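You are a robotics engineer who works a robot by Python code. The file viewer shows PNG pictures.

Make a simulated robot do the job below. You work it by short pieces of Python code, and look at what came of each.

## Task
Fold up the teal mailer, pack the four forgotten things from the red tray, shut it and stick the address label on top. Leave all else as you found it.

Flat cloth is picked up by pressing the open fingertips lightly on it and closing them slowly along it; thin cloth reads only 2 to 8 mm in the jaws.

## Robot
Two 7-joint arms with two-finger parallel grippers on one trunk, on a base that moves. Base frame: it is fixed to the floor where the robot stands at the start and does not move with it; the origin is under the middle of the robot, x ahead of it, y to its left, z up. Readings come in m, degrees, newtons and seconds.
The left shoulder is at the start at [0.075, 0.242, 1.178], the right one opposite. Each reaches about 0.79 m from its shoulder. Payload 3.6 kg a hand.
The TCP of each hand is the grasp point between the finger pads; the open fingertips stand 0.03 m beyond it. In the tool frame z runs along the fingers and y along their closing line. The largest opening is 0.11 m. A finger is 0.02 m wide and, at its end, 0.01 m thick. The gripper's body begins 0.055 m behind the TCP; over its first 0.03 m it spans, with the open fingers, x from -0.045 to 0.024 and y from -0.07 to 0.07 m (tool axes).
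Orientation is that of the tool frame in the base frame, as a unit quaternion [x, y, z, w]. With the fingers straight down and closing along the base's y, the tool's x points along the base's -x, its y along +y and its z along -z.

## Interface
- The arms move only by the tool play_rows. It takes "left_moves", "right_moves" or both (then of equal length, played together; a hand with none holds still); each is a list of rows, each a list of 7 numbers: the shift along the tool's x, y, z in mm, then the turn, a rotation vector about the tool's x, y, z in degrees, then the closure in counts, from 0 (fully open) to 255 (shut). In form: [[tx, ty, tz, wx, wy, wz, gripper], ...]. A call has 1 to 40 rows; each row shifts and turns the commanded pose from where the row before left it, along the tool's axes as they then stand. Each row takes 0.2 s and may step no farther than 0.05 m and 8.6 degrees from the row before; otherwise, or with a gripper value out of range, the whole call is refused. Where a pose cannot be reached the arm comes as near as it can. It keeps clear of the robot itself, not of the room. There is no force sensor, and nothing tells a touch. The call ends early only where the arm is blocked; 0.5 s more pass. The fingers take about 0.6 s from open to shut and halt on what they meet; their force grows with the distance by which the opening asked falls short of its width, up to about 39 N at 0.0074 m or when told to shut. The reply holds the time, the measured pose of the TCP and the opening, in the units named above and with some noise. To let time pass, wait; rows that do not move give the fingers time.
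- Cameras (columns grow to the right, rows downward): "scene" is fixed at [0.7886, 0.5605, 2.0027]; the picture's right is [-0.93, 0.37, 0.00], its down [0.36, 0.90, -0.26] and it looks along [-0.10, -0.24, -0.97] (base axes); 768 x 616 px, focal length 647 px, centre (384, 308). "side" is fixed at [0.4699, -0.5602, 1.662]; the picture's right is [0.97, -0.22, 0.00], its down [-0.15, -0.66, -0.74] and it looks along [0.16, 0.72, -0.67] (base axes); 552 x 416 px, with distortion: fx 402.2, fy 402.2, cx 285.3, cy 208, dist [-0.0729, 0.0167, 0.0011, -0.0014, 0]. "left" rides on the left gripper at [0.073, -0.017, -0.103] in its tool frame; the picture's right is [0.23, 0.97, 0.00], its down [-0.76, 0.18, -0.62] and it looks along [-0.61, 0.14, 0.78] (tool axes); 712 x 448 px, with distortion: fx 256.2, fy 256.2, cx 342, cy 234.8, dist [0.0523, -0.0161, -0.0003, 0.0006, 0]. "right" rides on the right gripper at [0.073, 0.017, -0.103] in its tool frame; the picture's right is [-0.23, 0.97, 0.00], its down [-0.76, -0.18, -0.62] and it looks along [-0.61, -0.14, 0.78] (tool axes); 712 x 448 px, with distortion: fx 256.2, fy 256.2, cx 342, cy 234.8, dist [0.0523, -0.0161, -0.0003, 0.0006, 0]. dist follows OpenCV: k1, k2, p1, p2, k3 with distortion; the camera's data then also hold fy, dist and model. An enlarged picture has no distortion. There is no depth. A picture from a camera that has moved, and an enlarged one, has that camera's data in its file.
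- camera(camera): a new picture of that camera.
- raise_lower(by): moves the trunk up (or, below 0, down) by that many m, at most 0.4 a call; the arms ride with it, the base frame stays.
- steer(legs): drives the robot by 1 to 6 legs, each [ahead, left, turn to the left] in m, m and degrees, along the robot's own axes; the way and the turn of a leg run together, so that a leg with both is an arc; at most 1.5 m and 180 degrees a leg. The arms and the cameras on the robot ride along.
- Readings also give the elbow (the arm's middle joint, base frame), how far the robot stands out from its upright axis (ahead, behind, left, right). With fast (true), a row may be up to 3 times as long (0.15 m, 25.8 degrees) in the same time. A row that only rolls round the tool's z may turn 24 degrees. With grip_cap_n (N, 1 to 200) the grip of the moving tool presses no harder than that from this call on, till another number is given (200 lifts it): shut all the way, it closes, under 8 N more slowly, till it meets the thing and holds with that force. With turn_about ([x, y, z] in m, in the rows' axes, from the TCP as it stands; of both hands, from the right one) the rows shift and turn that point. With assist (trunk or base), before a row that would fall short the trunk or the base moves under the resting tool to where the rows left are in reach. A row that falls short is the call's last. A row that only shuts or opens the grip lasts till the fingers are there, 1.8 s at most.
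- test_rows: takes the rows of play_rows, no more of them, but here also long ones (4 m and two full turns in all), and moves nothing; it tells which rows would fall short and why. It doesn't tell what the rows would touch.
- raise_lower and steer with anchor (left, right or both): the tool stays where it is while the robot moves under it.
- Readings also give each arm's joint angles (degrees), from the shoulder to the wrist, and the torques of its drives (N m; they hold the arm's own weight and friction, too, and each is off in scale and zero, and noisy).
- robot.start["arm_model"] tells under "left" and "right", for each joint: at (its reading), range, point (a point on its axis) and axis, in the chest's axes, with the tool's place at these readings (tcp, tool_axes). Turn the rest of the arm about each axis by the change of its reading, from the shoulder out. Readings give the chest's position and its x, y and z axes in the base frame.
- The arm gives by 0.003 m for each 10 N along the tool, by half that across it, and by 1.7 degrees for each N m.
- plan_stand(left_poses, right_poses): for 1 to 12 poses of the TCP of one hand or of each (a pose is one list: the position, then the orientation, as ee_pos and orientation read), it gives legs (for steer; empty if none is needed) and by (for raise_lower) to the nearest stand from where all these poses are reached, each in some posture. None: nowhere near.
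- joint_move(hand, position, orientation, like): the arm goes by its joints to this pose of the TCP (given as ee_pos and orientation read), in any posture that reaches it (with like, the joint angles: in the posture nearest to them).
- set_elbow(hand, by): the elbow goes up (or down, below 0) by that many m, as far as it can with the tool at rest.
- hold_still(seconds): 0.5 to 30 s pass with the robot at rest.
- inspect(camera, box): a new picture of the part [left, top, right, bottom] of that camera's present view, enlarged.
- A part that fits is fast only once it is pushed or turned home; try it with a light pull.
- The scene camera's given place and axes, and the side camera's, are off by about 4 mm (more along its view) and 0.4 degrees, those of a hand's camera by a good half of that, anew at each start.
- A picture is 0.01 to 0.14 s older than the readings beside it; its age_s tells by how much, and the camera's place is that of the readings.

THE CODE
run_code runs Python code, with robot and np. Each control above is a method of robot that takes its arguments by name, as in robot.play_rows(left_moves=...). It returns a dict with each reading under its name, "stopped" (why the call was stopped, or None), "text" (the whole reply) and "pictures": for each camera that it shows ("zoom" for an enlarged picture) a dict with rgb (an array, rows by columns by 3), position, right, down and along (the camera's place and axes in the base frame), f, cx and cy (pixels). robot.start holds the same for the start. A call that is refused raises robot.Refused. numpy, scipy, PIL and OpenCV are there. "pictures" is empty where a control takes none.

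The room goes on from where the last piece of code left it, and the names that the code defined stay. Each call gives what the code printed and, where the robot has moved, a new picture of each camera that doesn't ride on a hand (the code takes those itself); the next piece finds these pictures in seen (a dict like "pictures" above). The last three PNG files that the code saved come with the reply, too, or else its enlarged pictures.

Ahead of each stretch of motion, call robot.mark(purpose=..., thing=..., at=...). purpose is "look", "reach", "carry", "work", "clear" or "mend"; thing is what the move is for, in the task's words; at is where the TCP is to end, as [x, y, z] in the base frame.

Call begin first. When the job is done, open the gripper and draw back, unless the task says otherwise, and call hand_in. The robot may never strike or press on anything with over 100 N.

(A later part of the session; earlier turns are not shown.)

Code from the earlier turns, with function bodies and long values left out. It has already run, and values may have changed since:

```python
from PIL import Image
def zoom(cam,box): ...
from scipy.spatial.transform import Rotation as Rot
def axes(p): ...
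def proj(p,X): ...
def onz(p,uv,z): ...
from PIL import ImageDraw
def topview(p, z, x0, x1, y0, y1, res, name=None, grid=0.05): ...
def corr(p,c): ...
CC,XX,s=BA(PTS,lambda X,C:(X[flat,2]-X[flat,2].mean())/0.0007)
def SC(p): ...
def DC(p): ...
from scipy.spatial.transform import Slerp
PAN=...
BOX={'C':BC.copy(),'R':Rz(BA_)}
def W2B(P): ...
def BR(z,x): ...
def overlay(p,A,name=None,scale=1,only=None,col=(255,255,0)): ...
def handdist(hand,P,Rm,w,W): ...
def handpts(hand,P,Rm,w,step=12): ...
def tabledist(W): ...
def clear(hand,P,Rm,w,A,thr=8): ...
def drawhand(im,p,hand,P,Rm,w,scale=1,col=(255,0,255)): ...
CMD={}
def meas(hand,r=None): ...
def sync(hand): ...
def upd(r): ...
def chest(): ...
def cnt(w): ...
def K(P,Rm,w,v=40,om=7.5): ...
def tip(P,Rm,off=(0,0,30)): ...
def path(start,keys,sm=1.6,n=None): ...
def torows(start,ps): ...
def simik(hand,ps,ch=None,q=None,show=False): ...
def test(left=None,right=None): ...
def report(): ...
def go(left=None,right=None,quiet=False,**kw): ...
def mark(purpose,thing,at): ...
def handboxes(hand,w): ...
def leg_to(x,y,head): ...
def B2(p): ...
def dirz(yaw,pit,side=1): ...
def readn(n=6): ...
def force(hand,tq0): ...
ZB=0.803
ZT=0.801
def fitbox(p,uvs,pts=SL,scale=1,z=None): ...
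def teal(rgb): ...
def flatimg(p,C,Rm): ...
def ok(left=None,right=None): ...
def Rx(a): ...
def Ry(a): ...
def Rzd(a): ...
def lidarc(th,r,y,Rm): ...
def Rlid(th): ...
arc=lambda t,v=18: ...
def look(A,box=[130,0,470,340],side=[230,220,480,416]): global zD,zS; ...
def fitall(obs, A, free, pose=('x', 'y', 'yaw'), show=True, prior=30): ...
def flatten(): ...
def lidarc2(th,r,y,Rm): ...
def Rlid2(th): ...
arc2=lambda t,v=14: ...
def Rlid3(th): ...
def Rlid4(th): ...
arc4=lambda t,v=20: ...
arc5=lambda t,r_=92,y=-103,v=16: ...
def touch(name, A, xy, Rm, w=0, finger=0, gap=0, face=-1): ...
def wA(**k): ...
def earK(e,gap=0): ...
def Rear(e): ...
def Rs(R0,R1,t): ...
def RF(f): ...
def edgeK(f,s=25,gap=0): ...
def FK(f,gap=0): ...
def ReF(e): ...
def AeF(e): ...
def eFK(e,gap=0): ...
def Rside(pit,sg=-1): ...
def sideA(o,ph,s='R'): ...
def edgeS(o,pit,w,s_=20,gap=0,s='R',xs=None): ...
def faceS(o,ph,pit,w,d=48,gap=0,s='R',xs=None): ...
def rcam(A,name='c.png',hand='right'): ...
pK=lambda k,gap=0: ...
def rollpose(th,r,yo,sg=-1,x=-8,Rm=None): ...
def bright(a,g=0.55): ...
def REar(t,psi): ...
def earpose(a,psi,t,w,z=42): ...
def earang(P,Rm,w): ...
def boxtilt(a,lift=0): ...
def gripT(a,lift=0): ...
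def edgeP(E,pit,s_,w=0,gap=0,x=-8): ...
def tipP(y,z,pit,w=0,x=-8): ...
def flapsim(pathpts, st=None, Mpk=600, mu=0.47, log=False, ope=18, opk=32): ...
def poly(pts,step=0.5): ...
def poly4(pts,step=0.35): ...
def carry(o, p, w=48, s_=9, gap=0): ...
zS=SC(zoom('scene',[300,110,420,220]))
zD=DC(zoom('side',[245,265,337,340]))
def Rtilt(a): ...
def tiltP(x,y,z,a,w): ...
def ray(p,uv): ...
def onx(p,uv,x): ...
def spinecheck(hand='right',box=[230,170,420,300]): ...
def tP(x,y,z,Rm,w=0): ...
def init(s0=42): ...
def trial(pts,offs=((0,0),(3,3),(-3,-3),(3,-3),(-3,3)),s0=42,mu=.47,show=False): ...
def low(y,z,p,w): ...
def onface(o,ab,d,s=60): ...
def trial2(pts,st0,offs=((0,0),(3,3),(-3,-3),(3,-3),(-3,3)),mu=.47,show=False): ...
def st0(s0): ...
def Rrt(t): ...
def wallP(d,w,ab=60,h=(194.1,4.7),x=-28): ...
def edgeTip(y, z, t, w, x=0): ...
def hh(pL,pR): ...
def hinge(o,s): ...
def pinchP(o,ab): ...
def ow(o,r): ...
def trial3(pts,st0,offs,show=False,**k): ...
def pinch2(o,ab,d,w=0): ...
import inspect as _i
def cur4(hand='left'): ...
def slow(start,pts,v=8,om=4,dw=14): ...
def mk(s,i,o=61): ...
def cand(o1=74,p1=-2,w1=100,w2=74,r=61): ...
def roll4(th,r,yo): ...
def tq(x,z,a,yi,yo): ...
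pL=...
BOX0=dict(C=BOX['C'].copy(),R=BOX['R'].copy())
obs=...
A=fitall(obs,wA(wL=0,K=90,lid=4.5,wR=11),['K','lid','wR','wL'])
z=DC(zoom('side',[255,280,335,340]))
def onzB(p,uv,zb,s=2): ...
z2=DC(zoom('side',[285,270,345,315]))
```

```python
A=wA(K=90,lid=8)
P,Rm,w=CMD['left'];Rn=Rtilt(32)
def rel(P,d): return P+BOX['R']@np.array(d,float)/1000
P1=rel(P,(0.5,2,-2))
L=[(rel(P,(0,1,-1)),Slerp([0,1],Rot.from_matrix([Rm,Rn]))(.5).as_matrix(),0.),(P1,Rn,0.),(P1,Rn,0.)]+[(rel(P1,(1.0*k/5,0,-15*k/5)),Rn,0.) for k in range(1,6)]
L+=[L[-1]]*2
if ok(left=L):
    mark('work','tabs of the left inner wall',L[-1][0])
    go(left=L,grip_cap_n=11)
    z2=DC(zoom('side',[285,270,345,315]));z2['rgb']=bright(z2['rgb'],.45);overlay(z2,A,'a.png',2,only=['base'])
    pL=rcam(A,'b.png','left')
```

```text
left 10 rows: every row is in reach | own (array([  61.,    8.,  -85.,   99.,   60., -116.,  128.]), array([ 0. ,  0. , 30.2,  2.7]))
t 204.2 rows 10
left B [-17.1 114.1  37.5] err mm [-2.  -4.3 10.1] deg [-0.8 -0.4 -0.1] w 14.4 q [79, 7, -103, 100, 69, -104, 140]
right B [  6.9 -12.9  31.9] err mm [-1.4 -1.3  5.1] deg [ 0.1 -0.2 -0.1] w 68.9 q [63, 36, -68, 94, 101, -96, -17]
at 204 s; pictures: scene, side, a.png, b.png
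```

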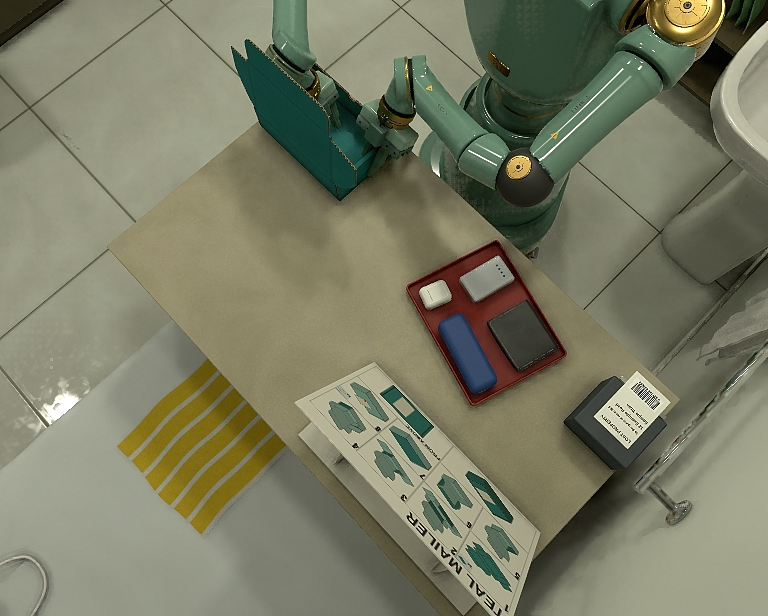

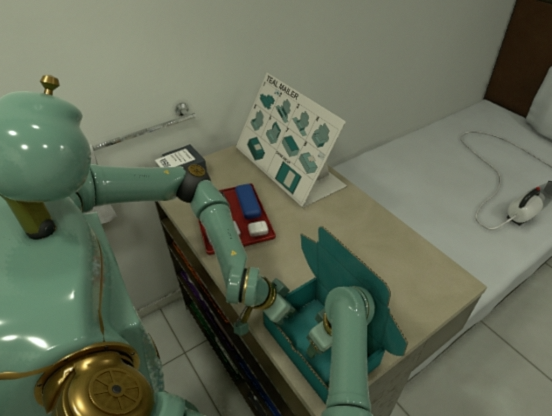

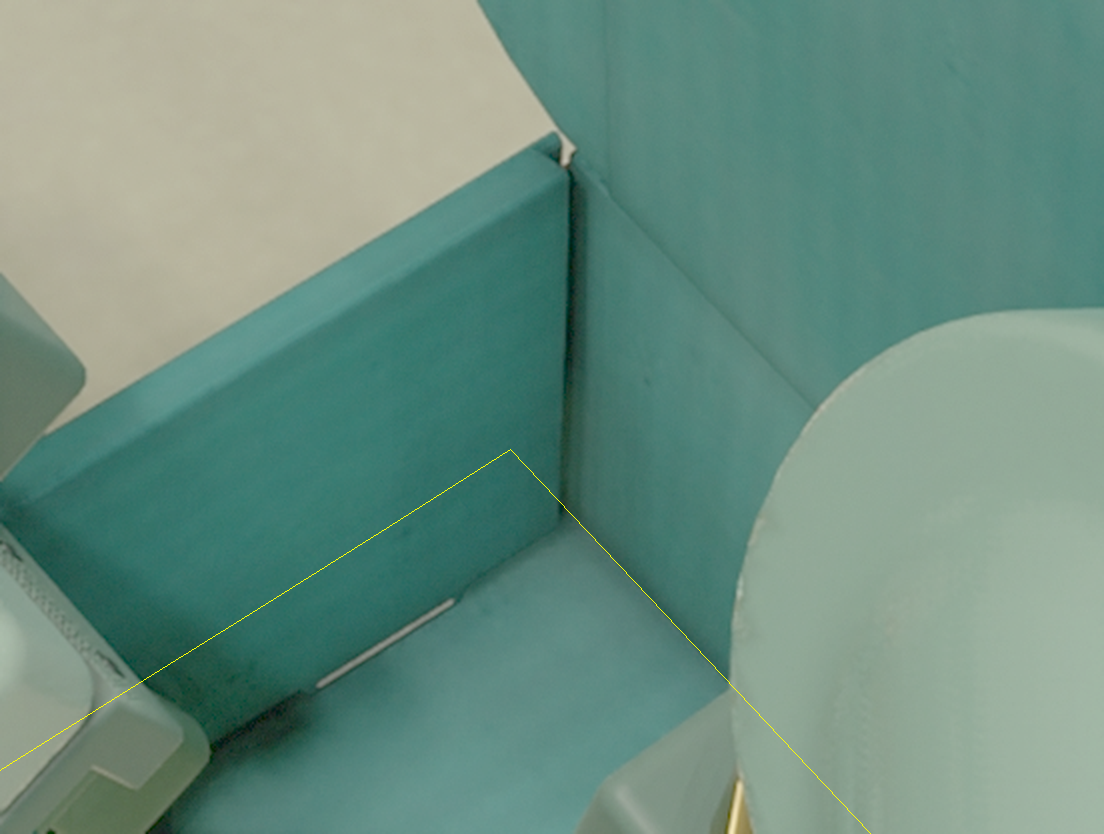

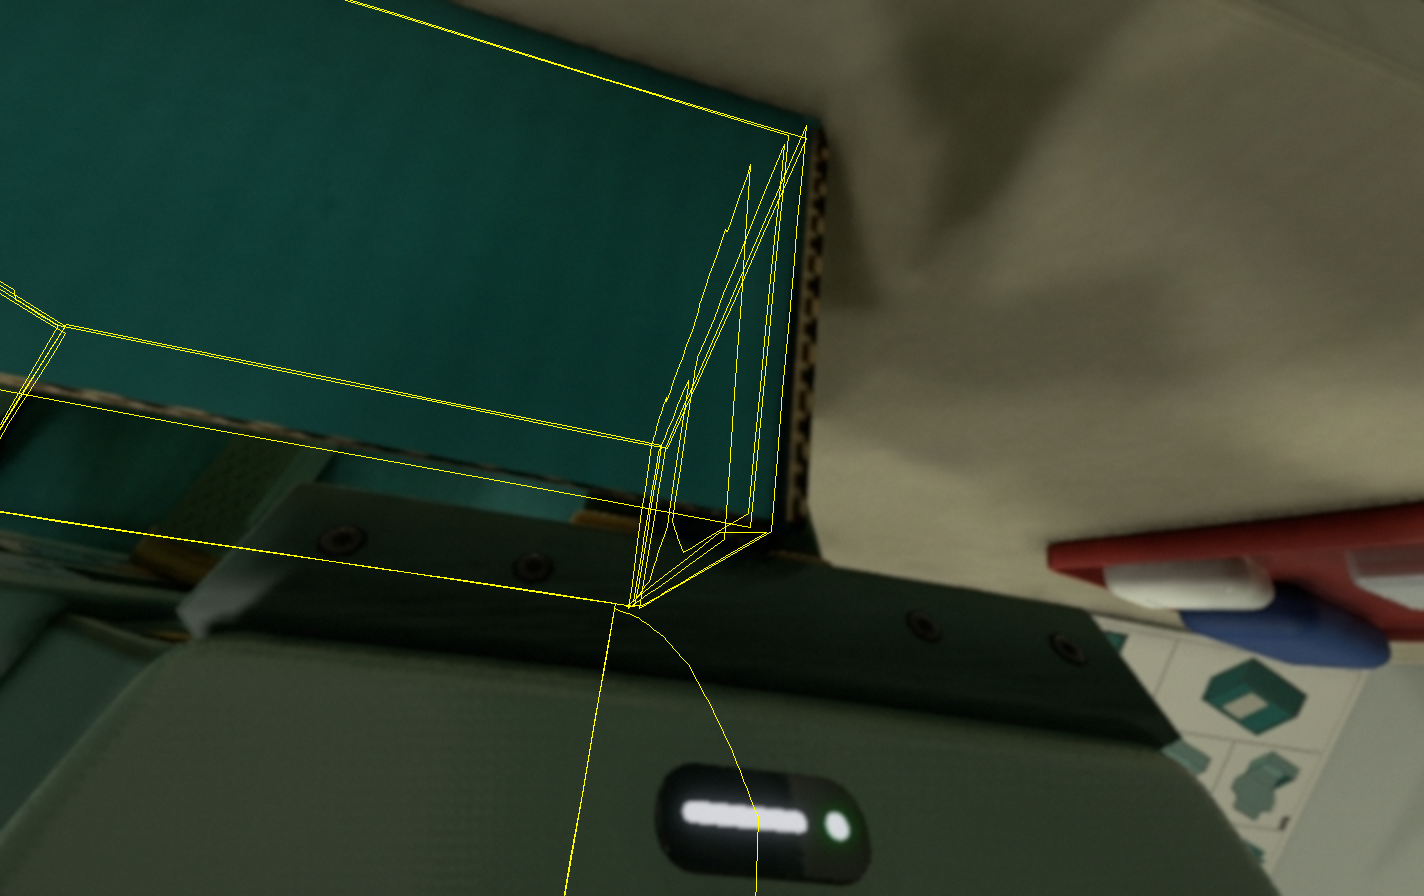

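```python
P,Rm,w=CMD['left']
L=[(rel(P,(0,1.5,0.5)),Rm,0.),(rel(P,(0,3,0.5)),Rm,0.),(rel(P,(0,3.5,0.5)),Rm,0.),(rel(P,(0,3.5,0)),Rm,0.),(rel(P,(0,3.5,0)),Rm,0.)]
go(left=L,grip_cap_n=28)
z2=DC(zoom('side',[285,270,345,315]));z2['rgb']=bright(z2['rgb'],.45);overlay(z2,A,'a.png',2,only=['base'])
```

```text
t 205.4 rows 5
left B [-17.1 115.1  37.2] err mm [-1.9 -6.9  9.8] deg [-0.5 -0.  -0.1] w 9.8 q [79, 7, -103, 100, 69, -105, 139]
right B [  6.7 -13.   31.9] err mm [-1.7 -1.3  5.1] deg [ 0.1 -0.2 -0.2] w 68.9 q [63, 36, -68, 94, 101, -96, -17]
at 205 s; pictures: scene, side, a.png
```

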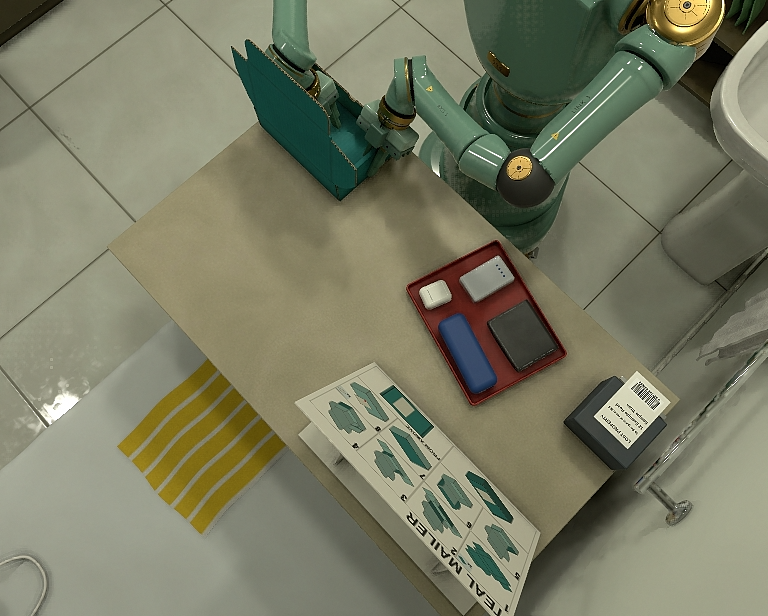

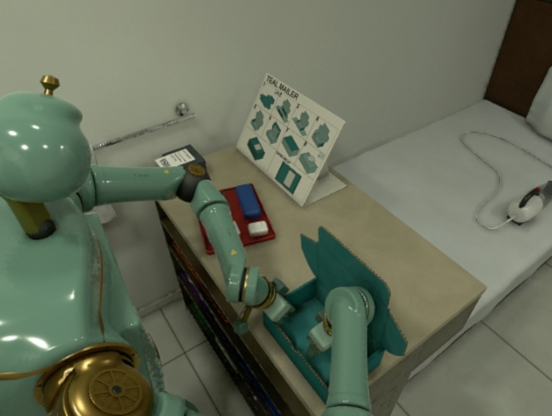

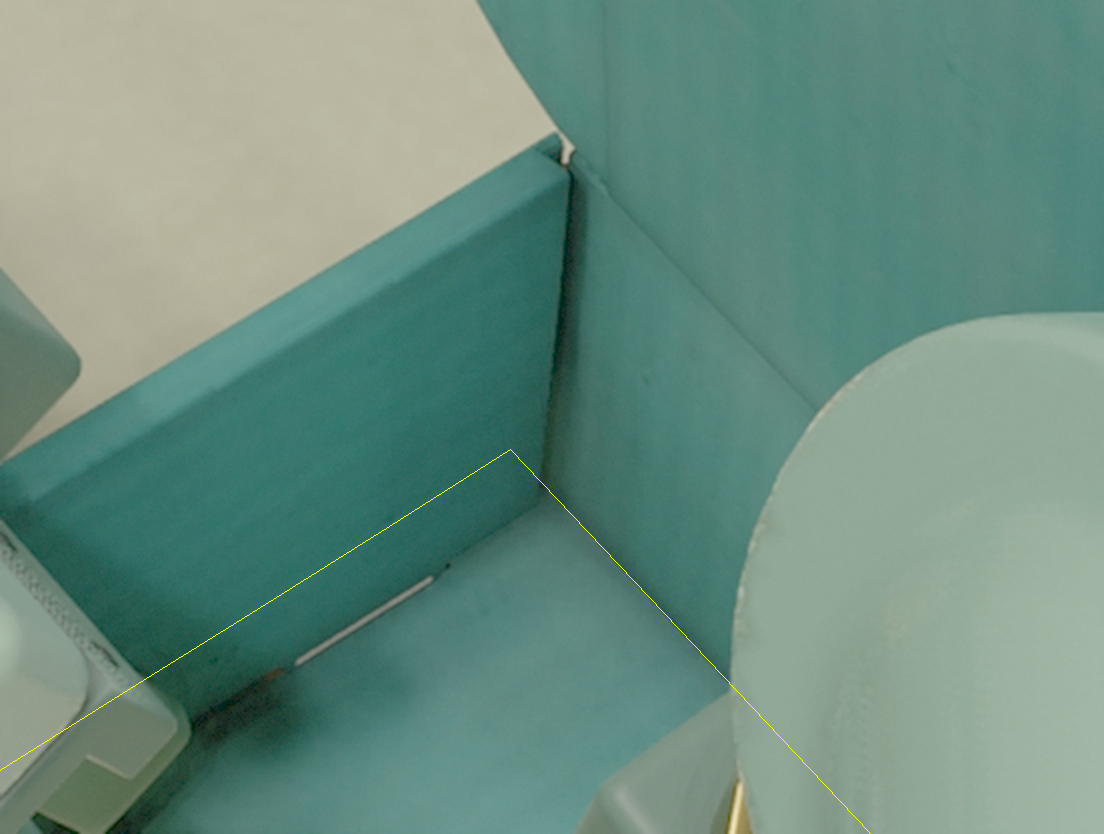

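```python
P,Rm,w=CMD['left']
go(left=[(rel(P,(0,-1,0)),Rm,0.)]*2,grip_cap_n=200)
za=DC(zoom('side',[285,270,345,315]))
P,Rm,w=CMD['left']
go(left=[(rel(P,(0,-0.5,-1)),Rm,0.),(rel(P,(0,-1,-2)),Rm,0.),(rel(P,(0,-1,-2.5)),Rm,0.),(rel(P,(0,-1,-2.5)),Rm,0.)],grip_cap_n=12)
zb=DC(zoom('side',[285,270,345,315]))
Image.fromarray(np.hstack([bright(q['rgb'],.45)[40:400,80:330] for q in (za,zb)])).resize((1500,1080),Image.LANCZOS).save('a.png')
```

```text
t 205.9 rows 2
left B [-17.1 115.6  37.1] err mm [-2.  -5.3  9.7] deg [-0.1  0.1 -0.1] w 8.6 q [79, 7, -103, 100, 70, -105, 139]
right B [  6.7 -12.7  31.9] err mm [-1.7 -1.1  5.1] deg [ 0.1 -0.2 -0.2] w 68.9 q [63, 36, -68, 94, 101, -96, -17]
t 206.8 rows 4
left B [-17.9 115.8  35.1] err mm [-2.8 -4.2 10.2] deg [-0.3  0.6 -0.4] w 9.4 q [79, 7, -103, 100, 70, -104, 138]
right B [  6.6 -12.6  31.9] err mm [-1.7 -0.9  5.1] deg [ 0.1 -0.2 -0.1] w 68.9 q [63, 36, -68, 94, 101, -96, -17]
at 207 s; pictures: scene, side, a.png
```

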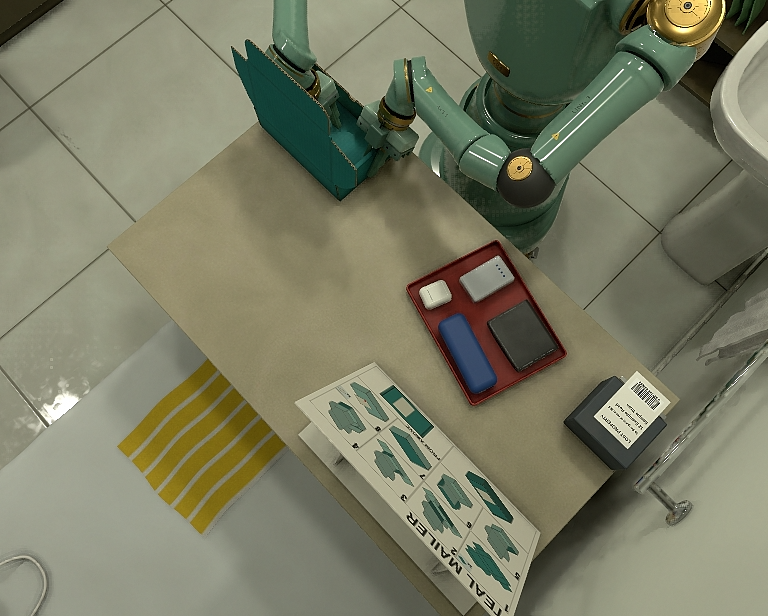

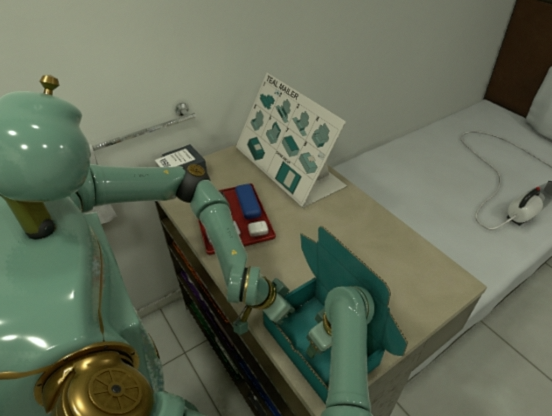

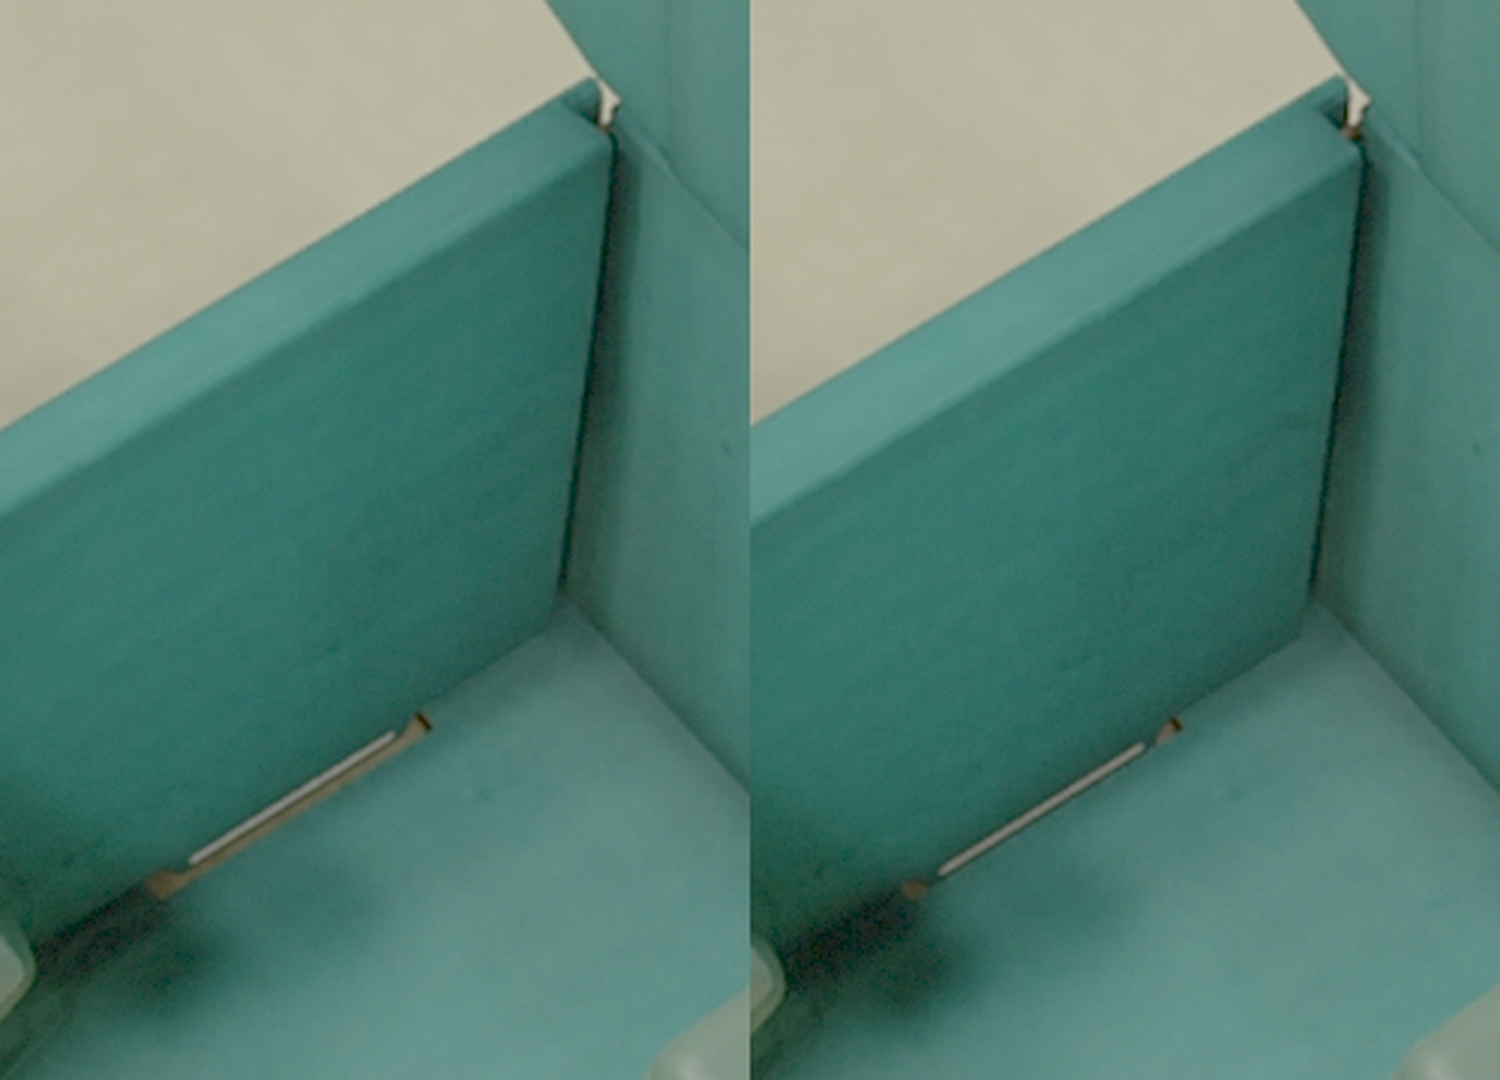

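```python
P,Rm,w=CMD['left']
L=[(P,Rm,0.)]*2+[(rel(P,(-.5,-.5,3)),Rm,0.),(rel(P,(-1,-1,6)),Rm,12.),(rel(P,(-1.5,-1.5,9)),Rm,24.),(rel(P,(-1.5,-1.5,13)),Rm,26.),(rel(P,(-1.5,-1.5,15)),Rm,26.),(rel(P,(-1.5,-1.5,15)),Rm,26.)]
go(left=L,grip_cap_n=200)
zc=DC(zoom('side',[285,270,345,315]))
Image.fromarray(np.hstack([bright(q['rgb'],.45)[40:400,80:330] for q in (zb,zc)])).resize((1500,1080),Image.LANCZOS).save('a.png')
```

```text
t 208.5 rows 8
left B [-16.  117.   39.6] err mm [ 0.7 -1.4 -0.3] deg [-0.1 -0.1 -0.2] w 25.9 q [80, 7, -103, 101, 70, -106, 140]
right B [  6.8 -12.7  31.9] err mm [-1.5 -1.   5.1] deg [ 0.1 -0.1 -0.2] w 69.3 q [63, 37, -68, 94, 101, -96, -17]
at 209 s; pictures: scene, side, a.png
```

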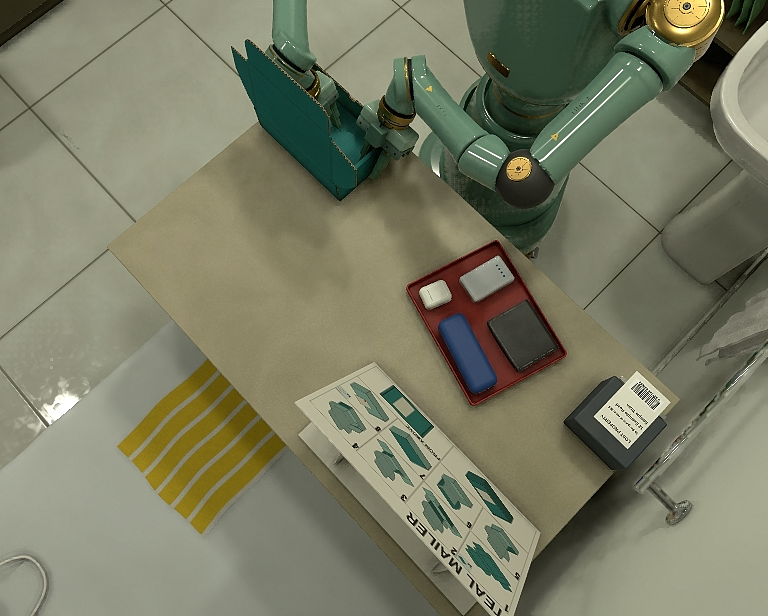

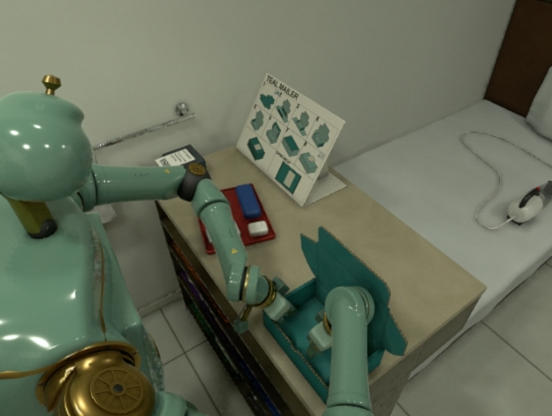

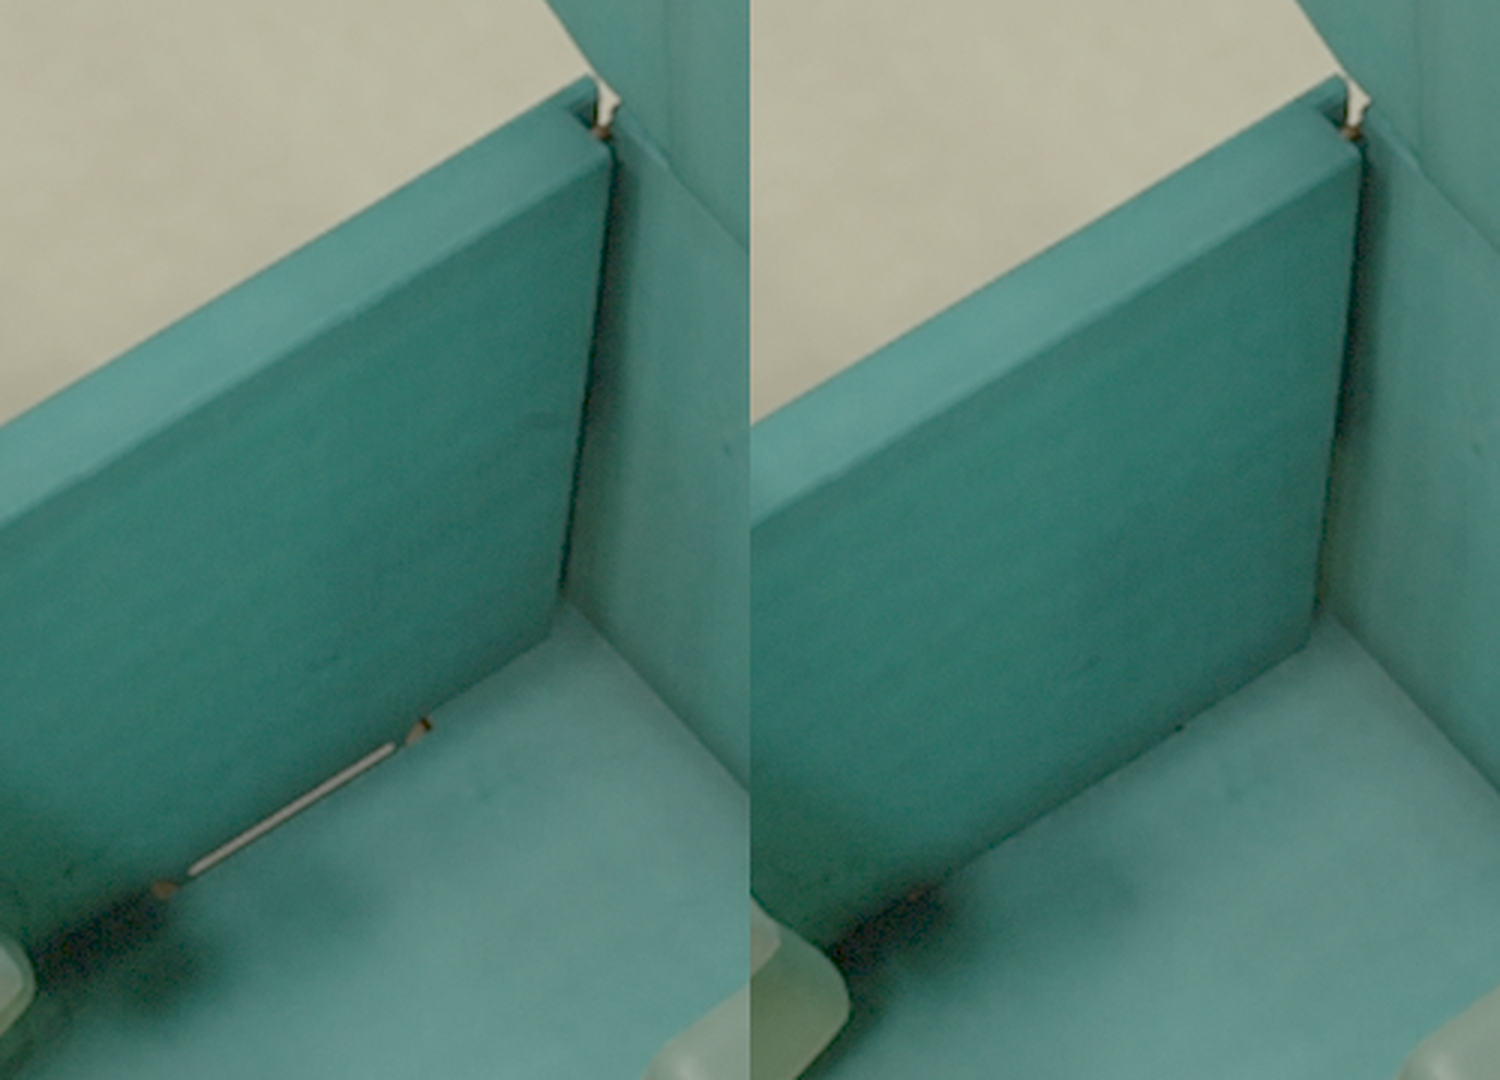

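```python
zT=SC(zoom('scene',[395,230,585,415]))
Image.fromarray(zT['rgb']).resize((zT['rgb'].shape[1]*2,zT['rgb'].shape[0]*2),Image.LANCZOS).save('a.png')
topview(zT,ZT+0.024,0.36,0.64,0.20,0.53,0.00028,'b.png',grid=0.02)
print(zT['rgb'].shape, zT['position'])
pL=corr(robot.camera(camera='left')['pictures']['left'],CC['L'])
zl=corr(zoom('left',[500,230,712,380]),CC['L']);Image.fromarray(bright(zl['rgb'],.6)).resize((zl['rgb'].shape[1]*2,zl['rgb'].shape[0]*2),Image.LANCZOS).save('c.png')
```

```text
(616, 768, 3) [0.7901 0.5597 2.0031]
at 209 s; pictures: a.png, b.png, c.png
```

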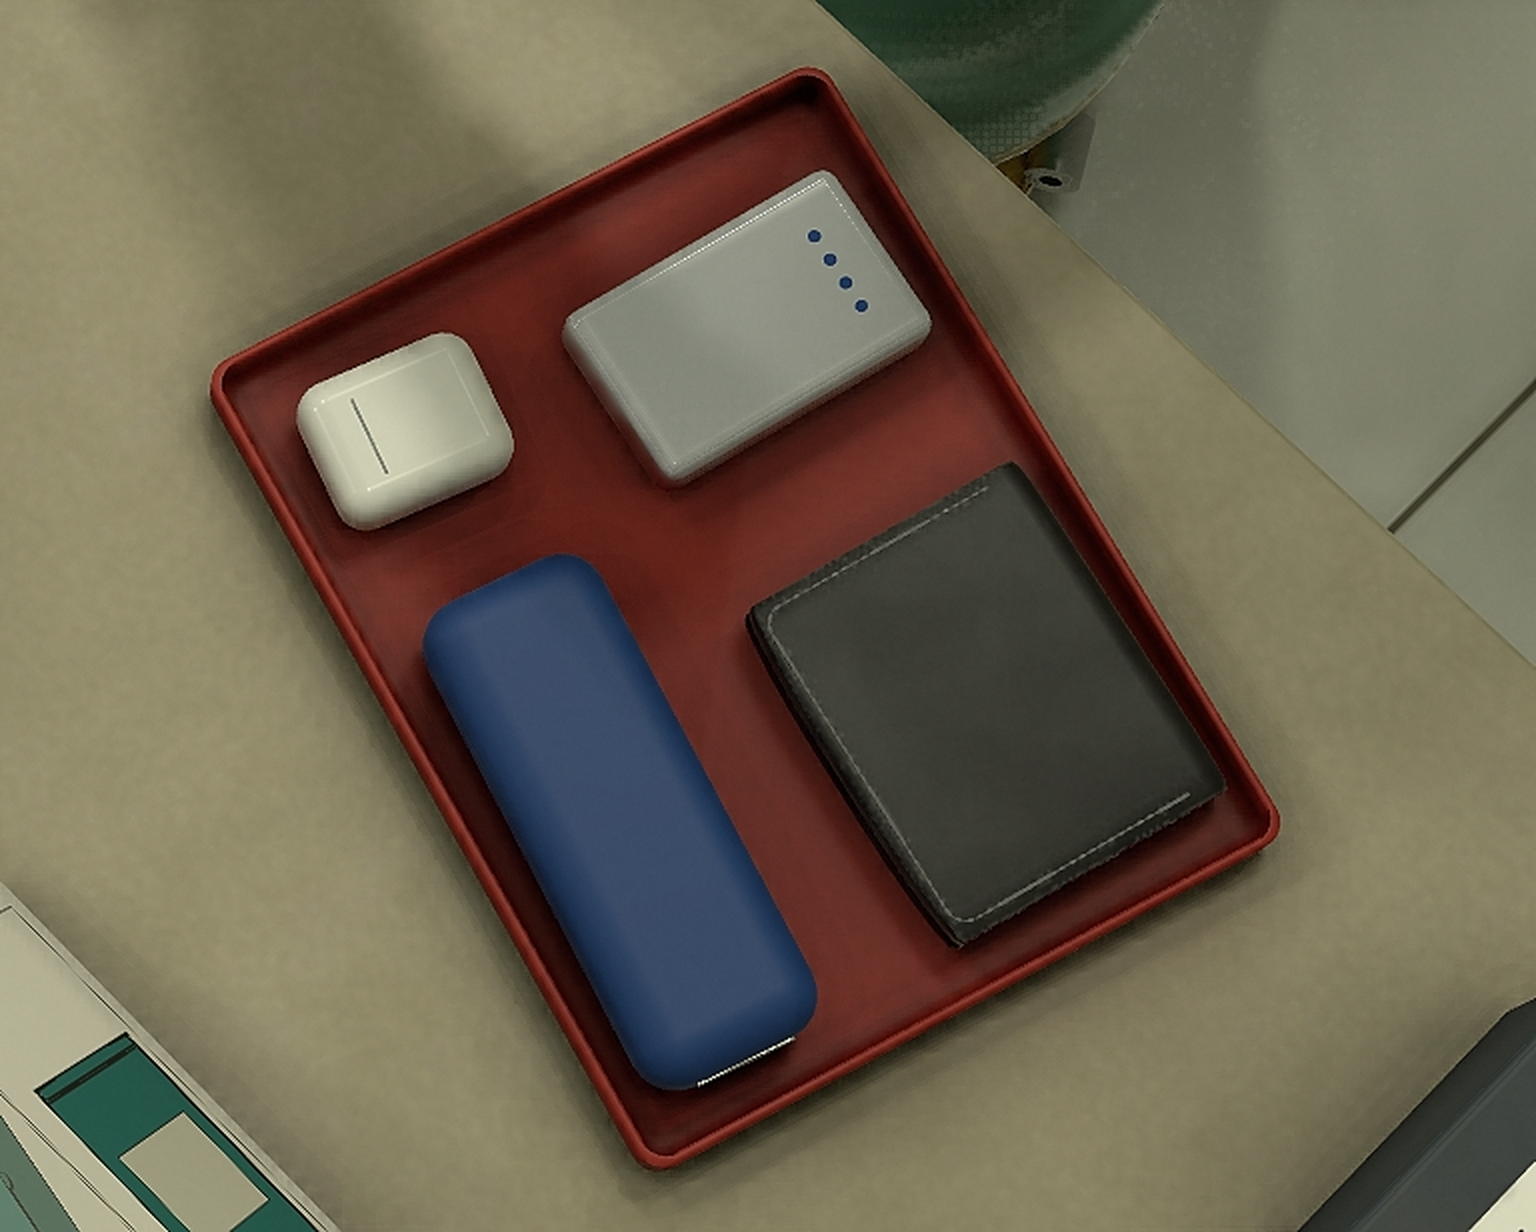

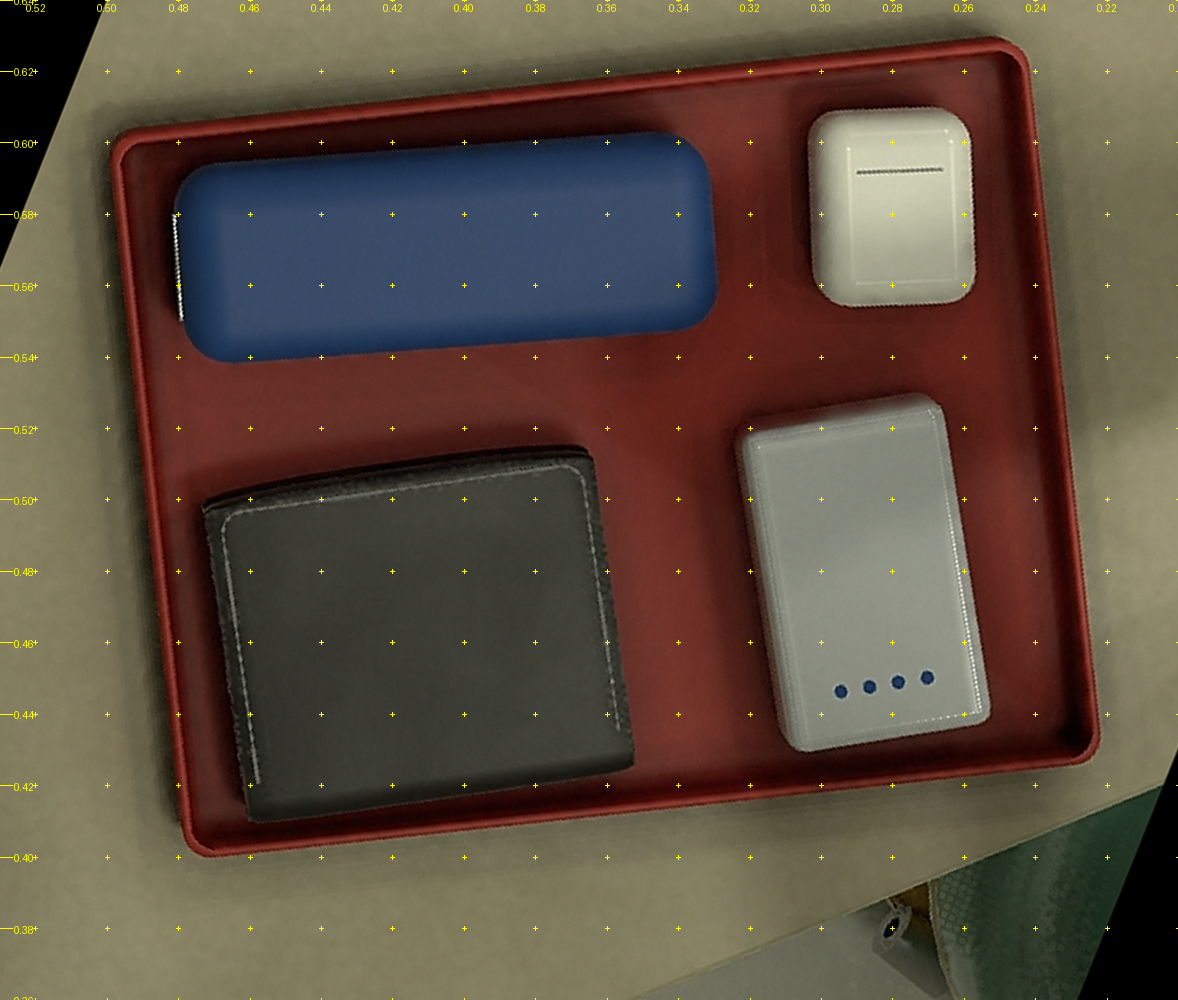

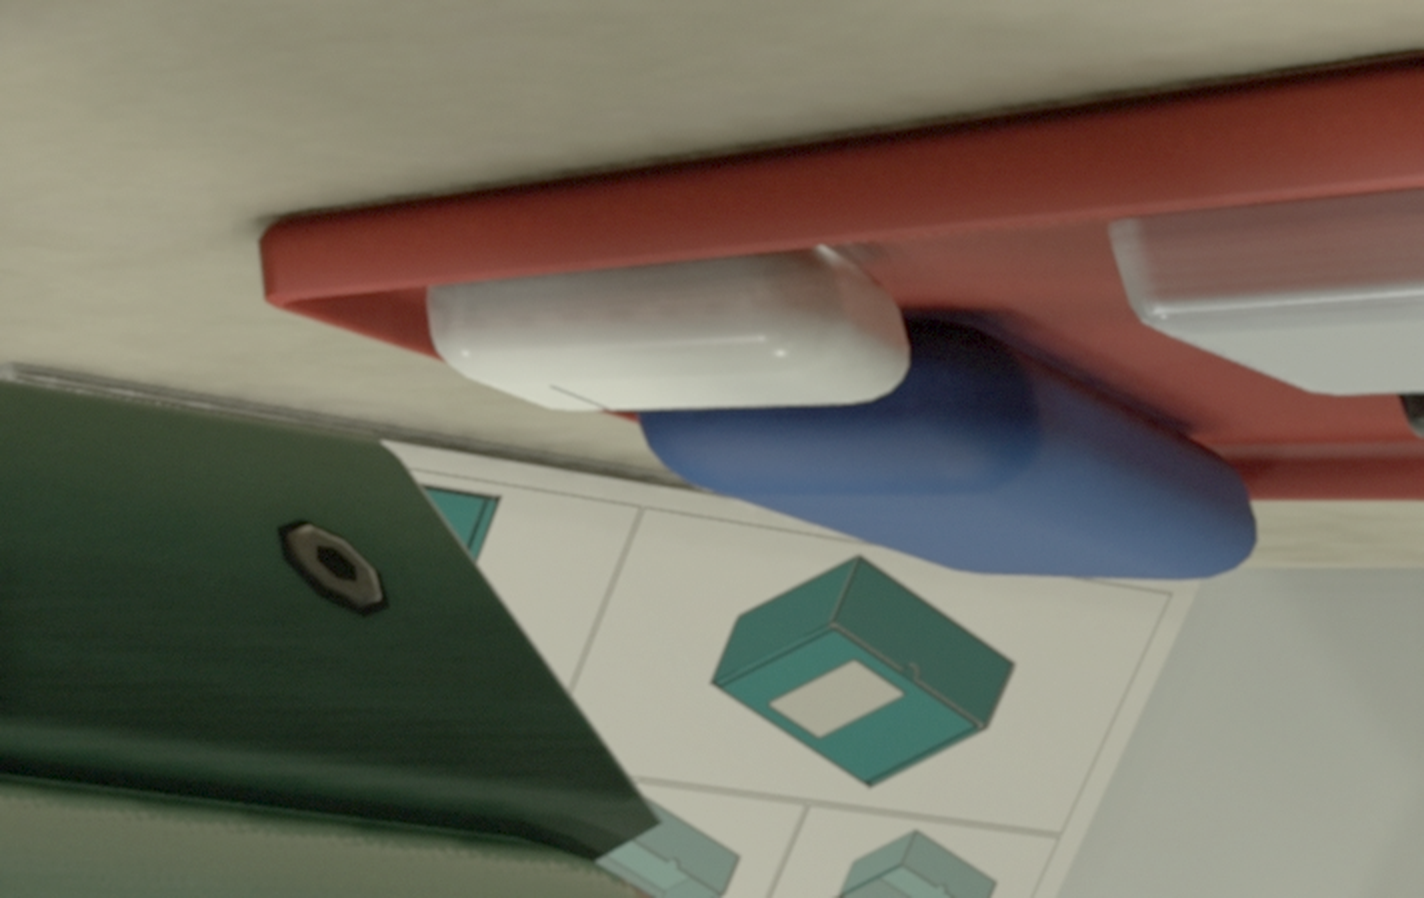

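```python
raw=zoom('scene',[395,230,585,415]);print('raw vs corr', onz(raw,(384,308),ZT+.024),onz(zT,(384,308),ZT+.024))
ITEM={'case':dict(c=(0.5708,0.4050),yaw=3.6,L=(56,152),h=35,r=13),'wallet':dict(c=(0.4630,0.4125),yaw=7.7,L=(91,110),h=20,r=2),'bank':dict(c=(0.4790,0.2880),yaw=8.8,L=(93,58),h=21,r=4),'buds':dict(c=(0.5820,0.2800),yaw=1.8,L=(55,46),h=22,r=9)}
ZF=ZT+0.003
def itembox(n,zs=None):
    it=ITEM[n];out=[]
    for zz in (zs or (0,it['h'])):
        q=np.array([[1,1],[1,-1],[-1,-1],[-1,1],[1,1]])*np.array(it['L'])/2000
        out.append(np.c_[q,np.zeros(5)]@Rzd(it['yaw']).T+np.array([*it['c'],ZF+zz/1000]))
    return out
def drawitems(p,name,s=2,g=1):
    im=Image.fromarray(bright(p['rgb'],g) if g!=1 else p['rgb']);im=im.resize((im.width*s,im.height*s),Image.LANCZOS);d=ImageDraw.Draw(im)
    for n in ITEM:
        for q,col in zip(itembox(n),((0,255,255),(255,255,0))):
            q=np.vstack([np.linspace(q[i],q[i+1],6) for i in range(4)])
            if (((q-p['position'])@axes(p).T)[:,2]>0.02).all(): d.line([tuple(u) for u in (proj(p,q)+.5)*s-.5],fill=col)
    im.save(name)
drawitems(zT,'a.png');drawitems(zl,'b.png',2,.6)
zd=DC(zoom('side',[185,175,285,260]));drawitems(zd,'c.png')
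```

```text
raw vs corr [0.4973 0.3669 0.825 ] [0.5084 0.3685 0.825 ]
at 209 s; pictures: a.png, b.png, c.png
```

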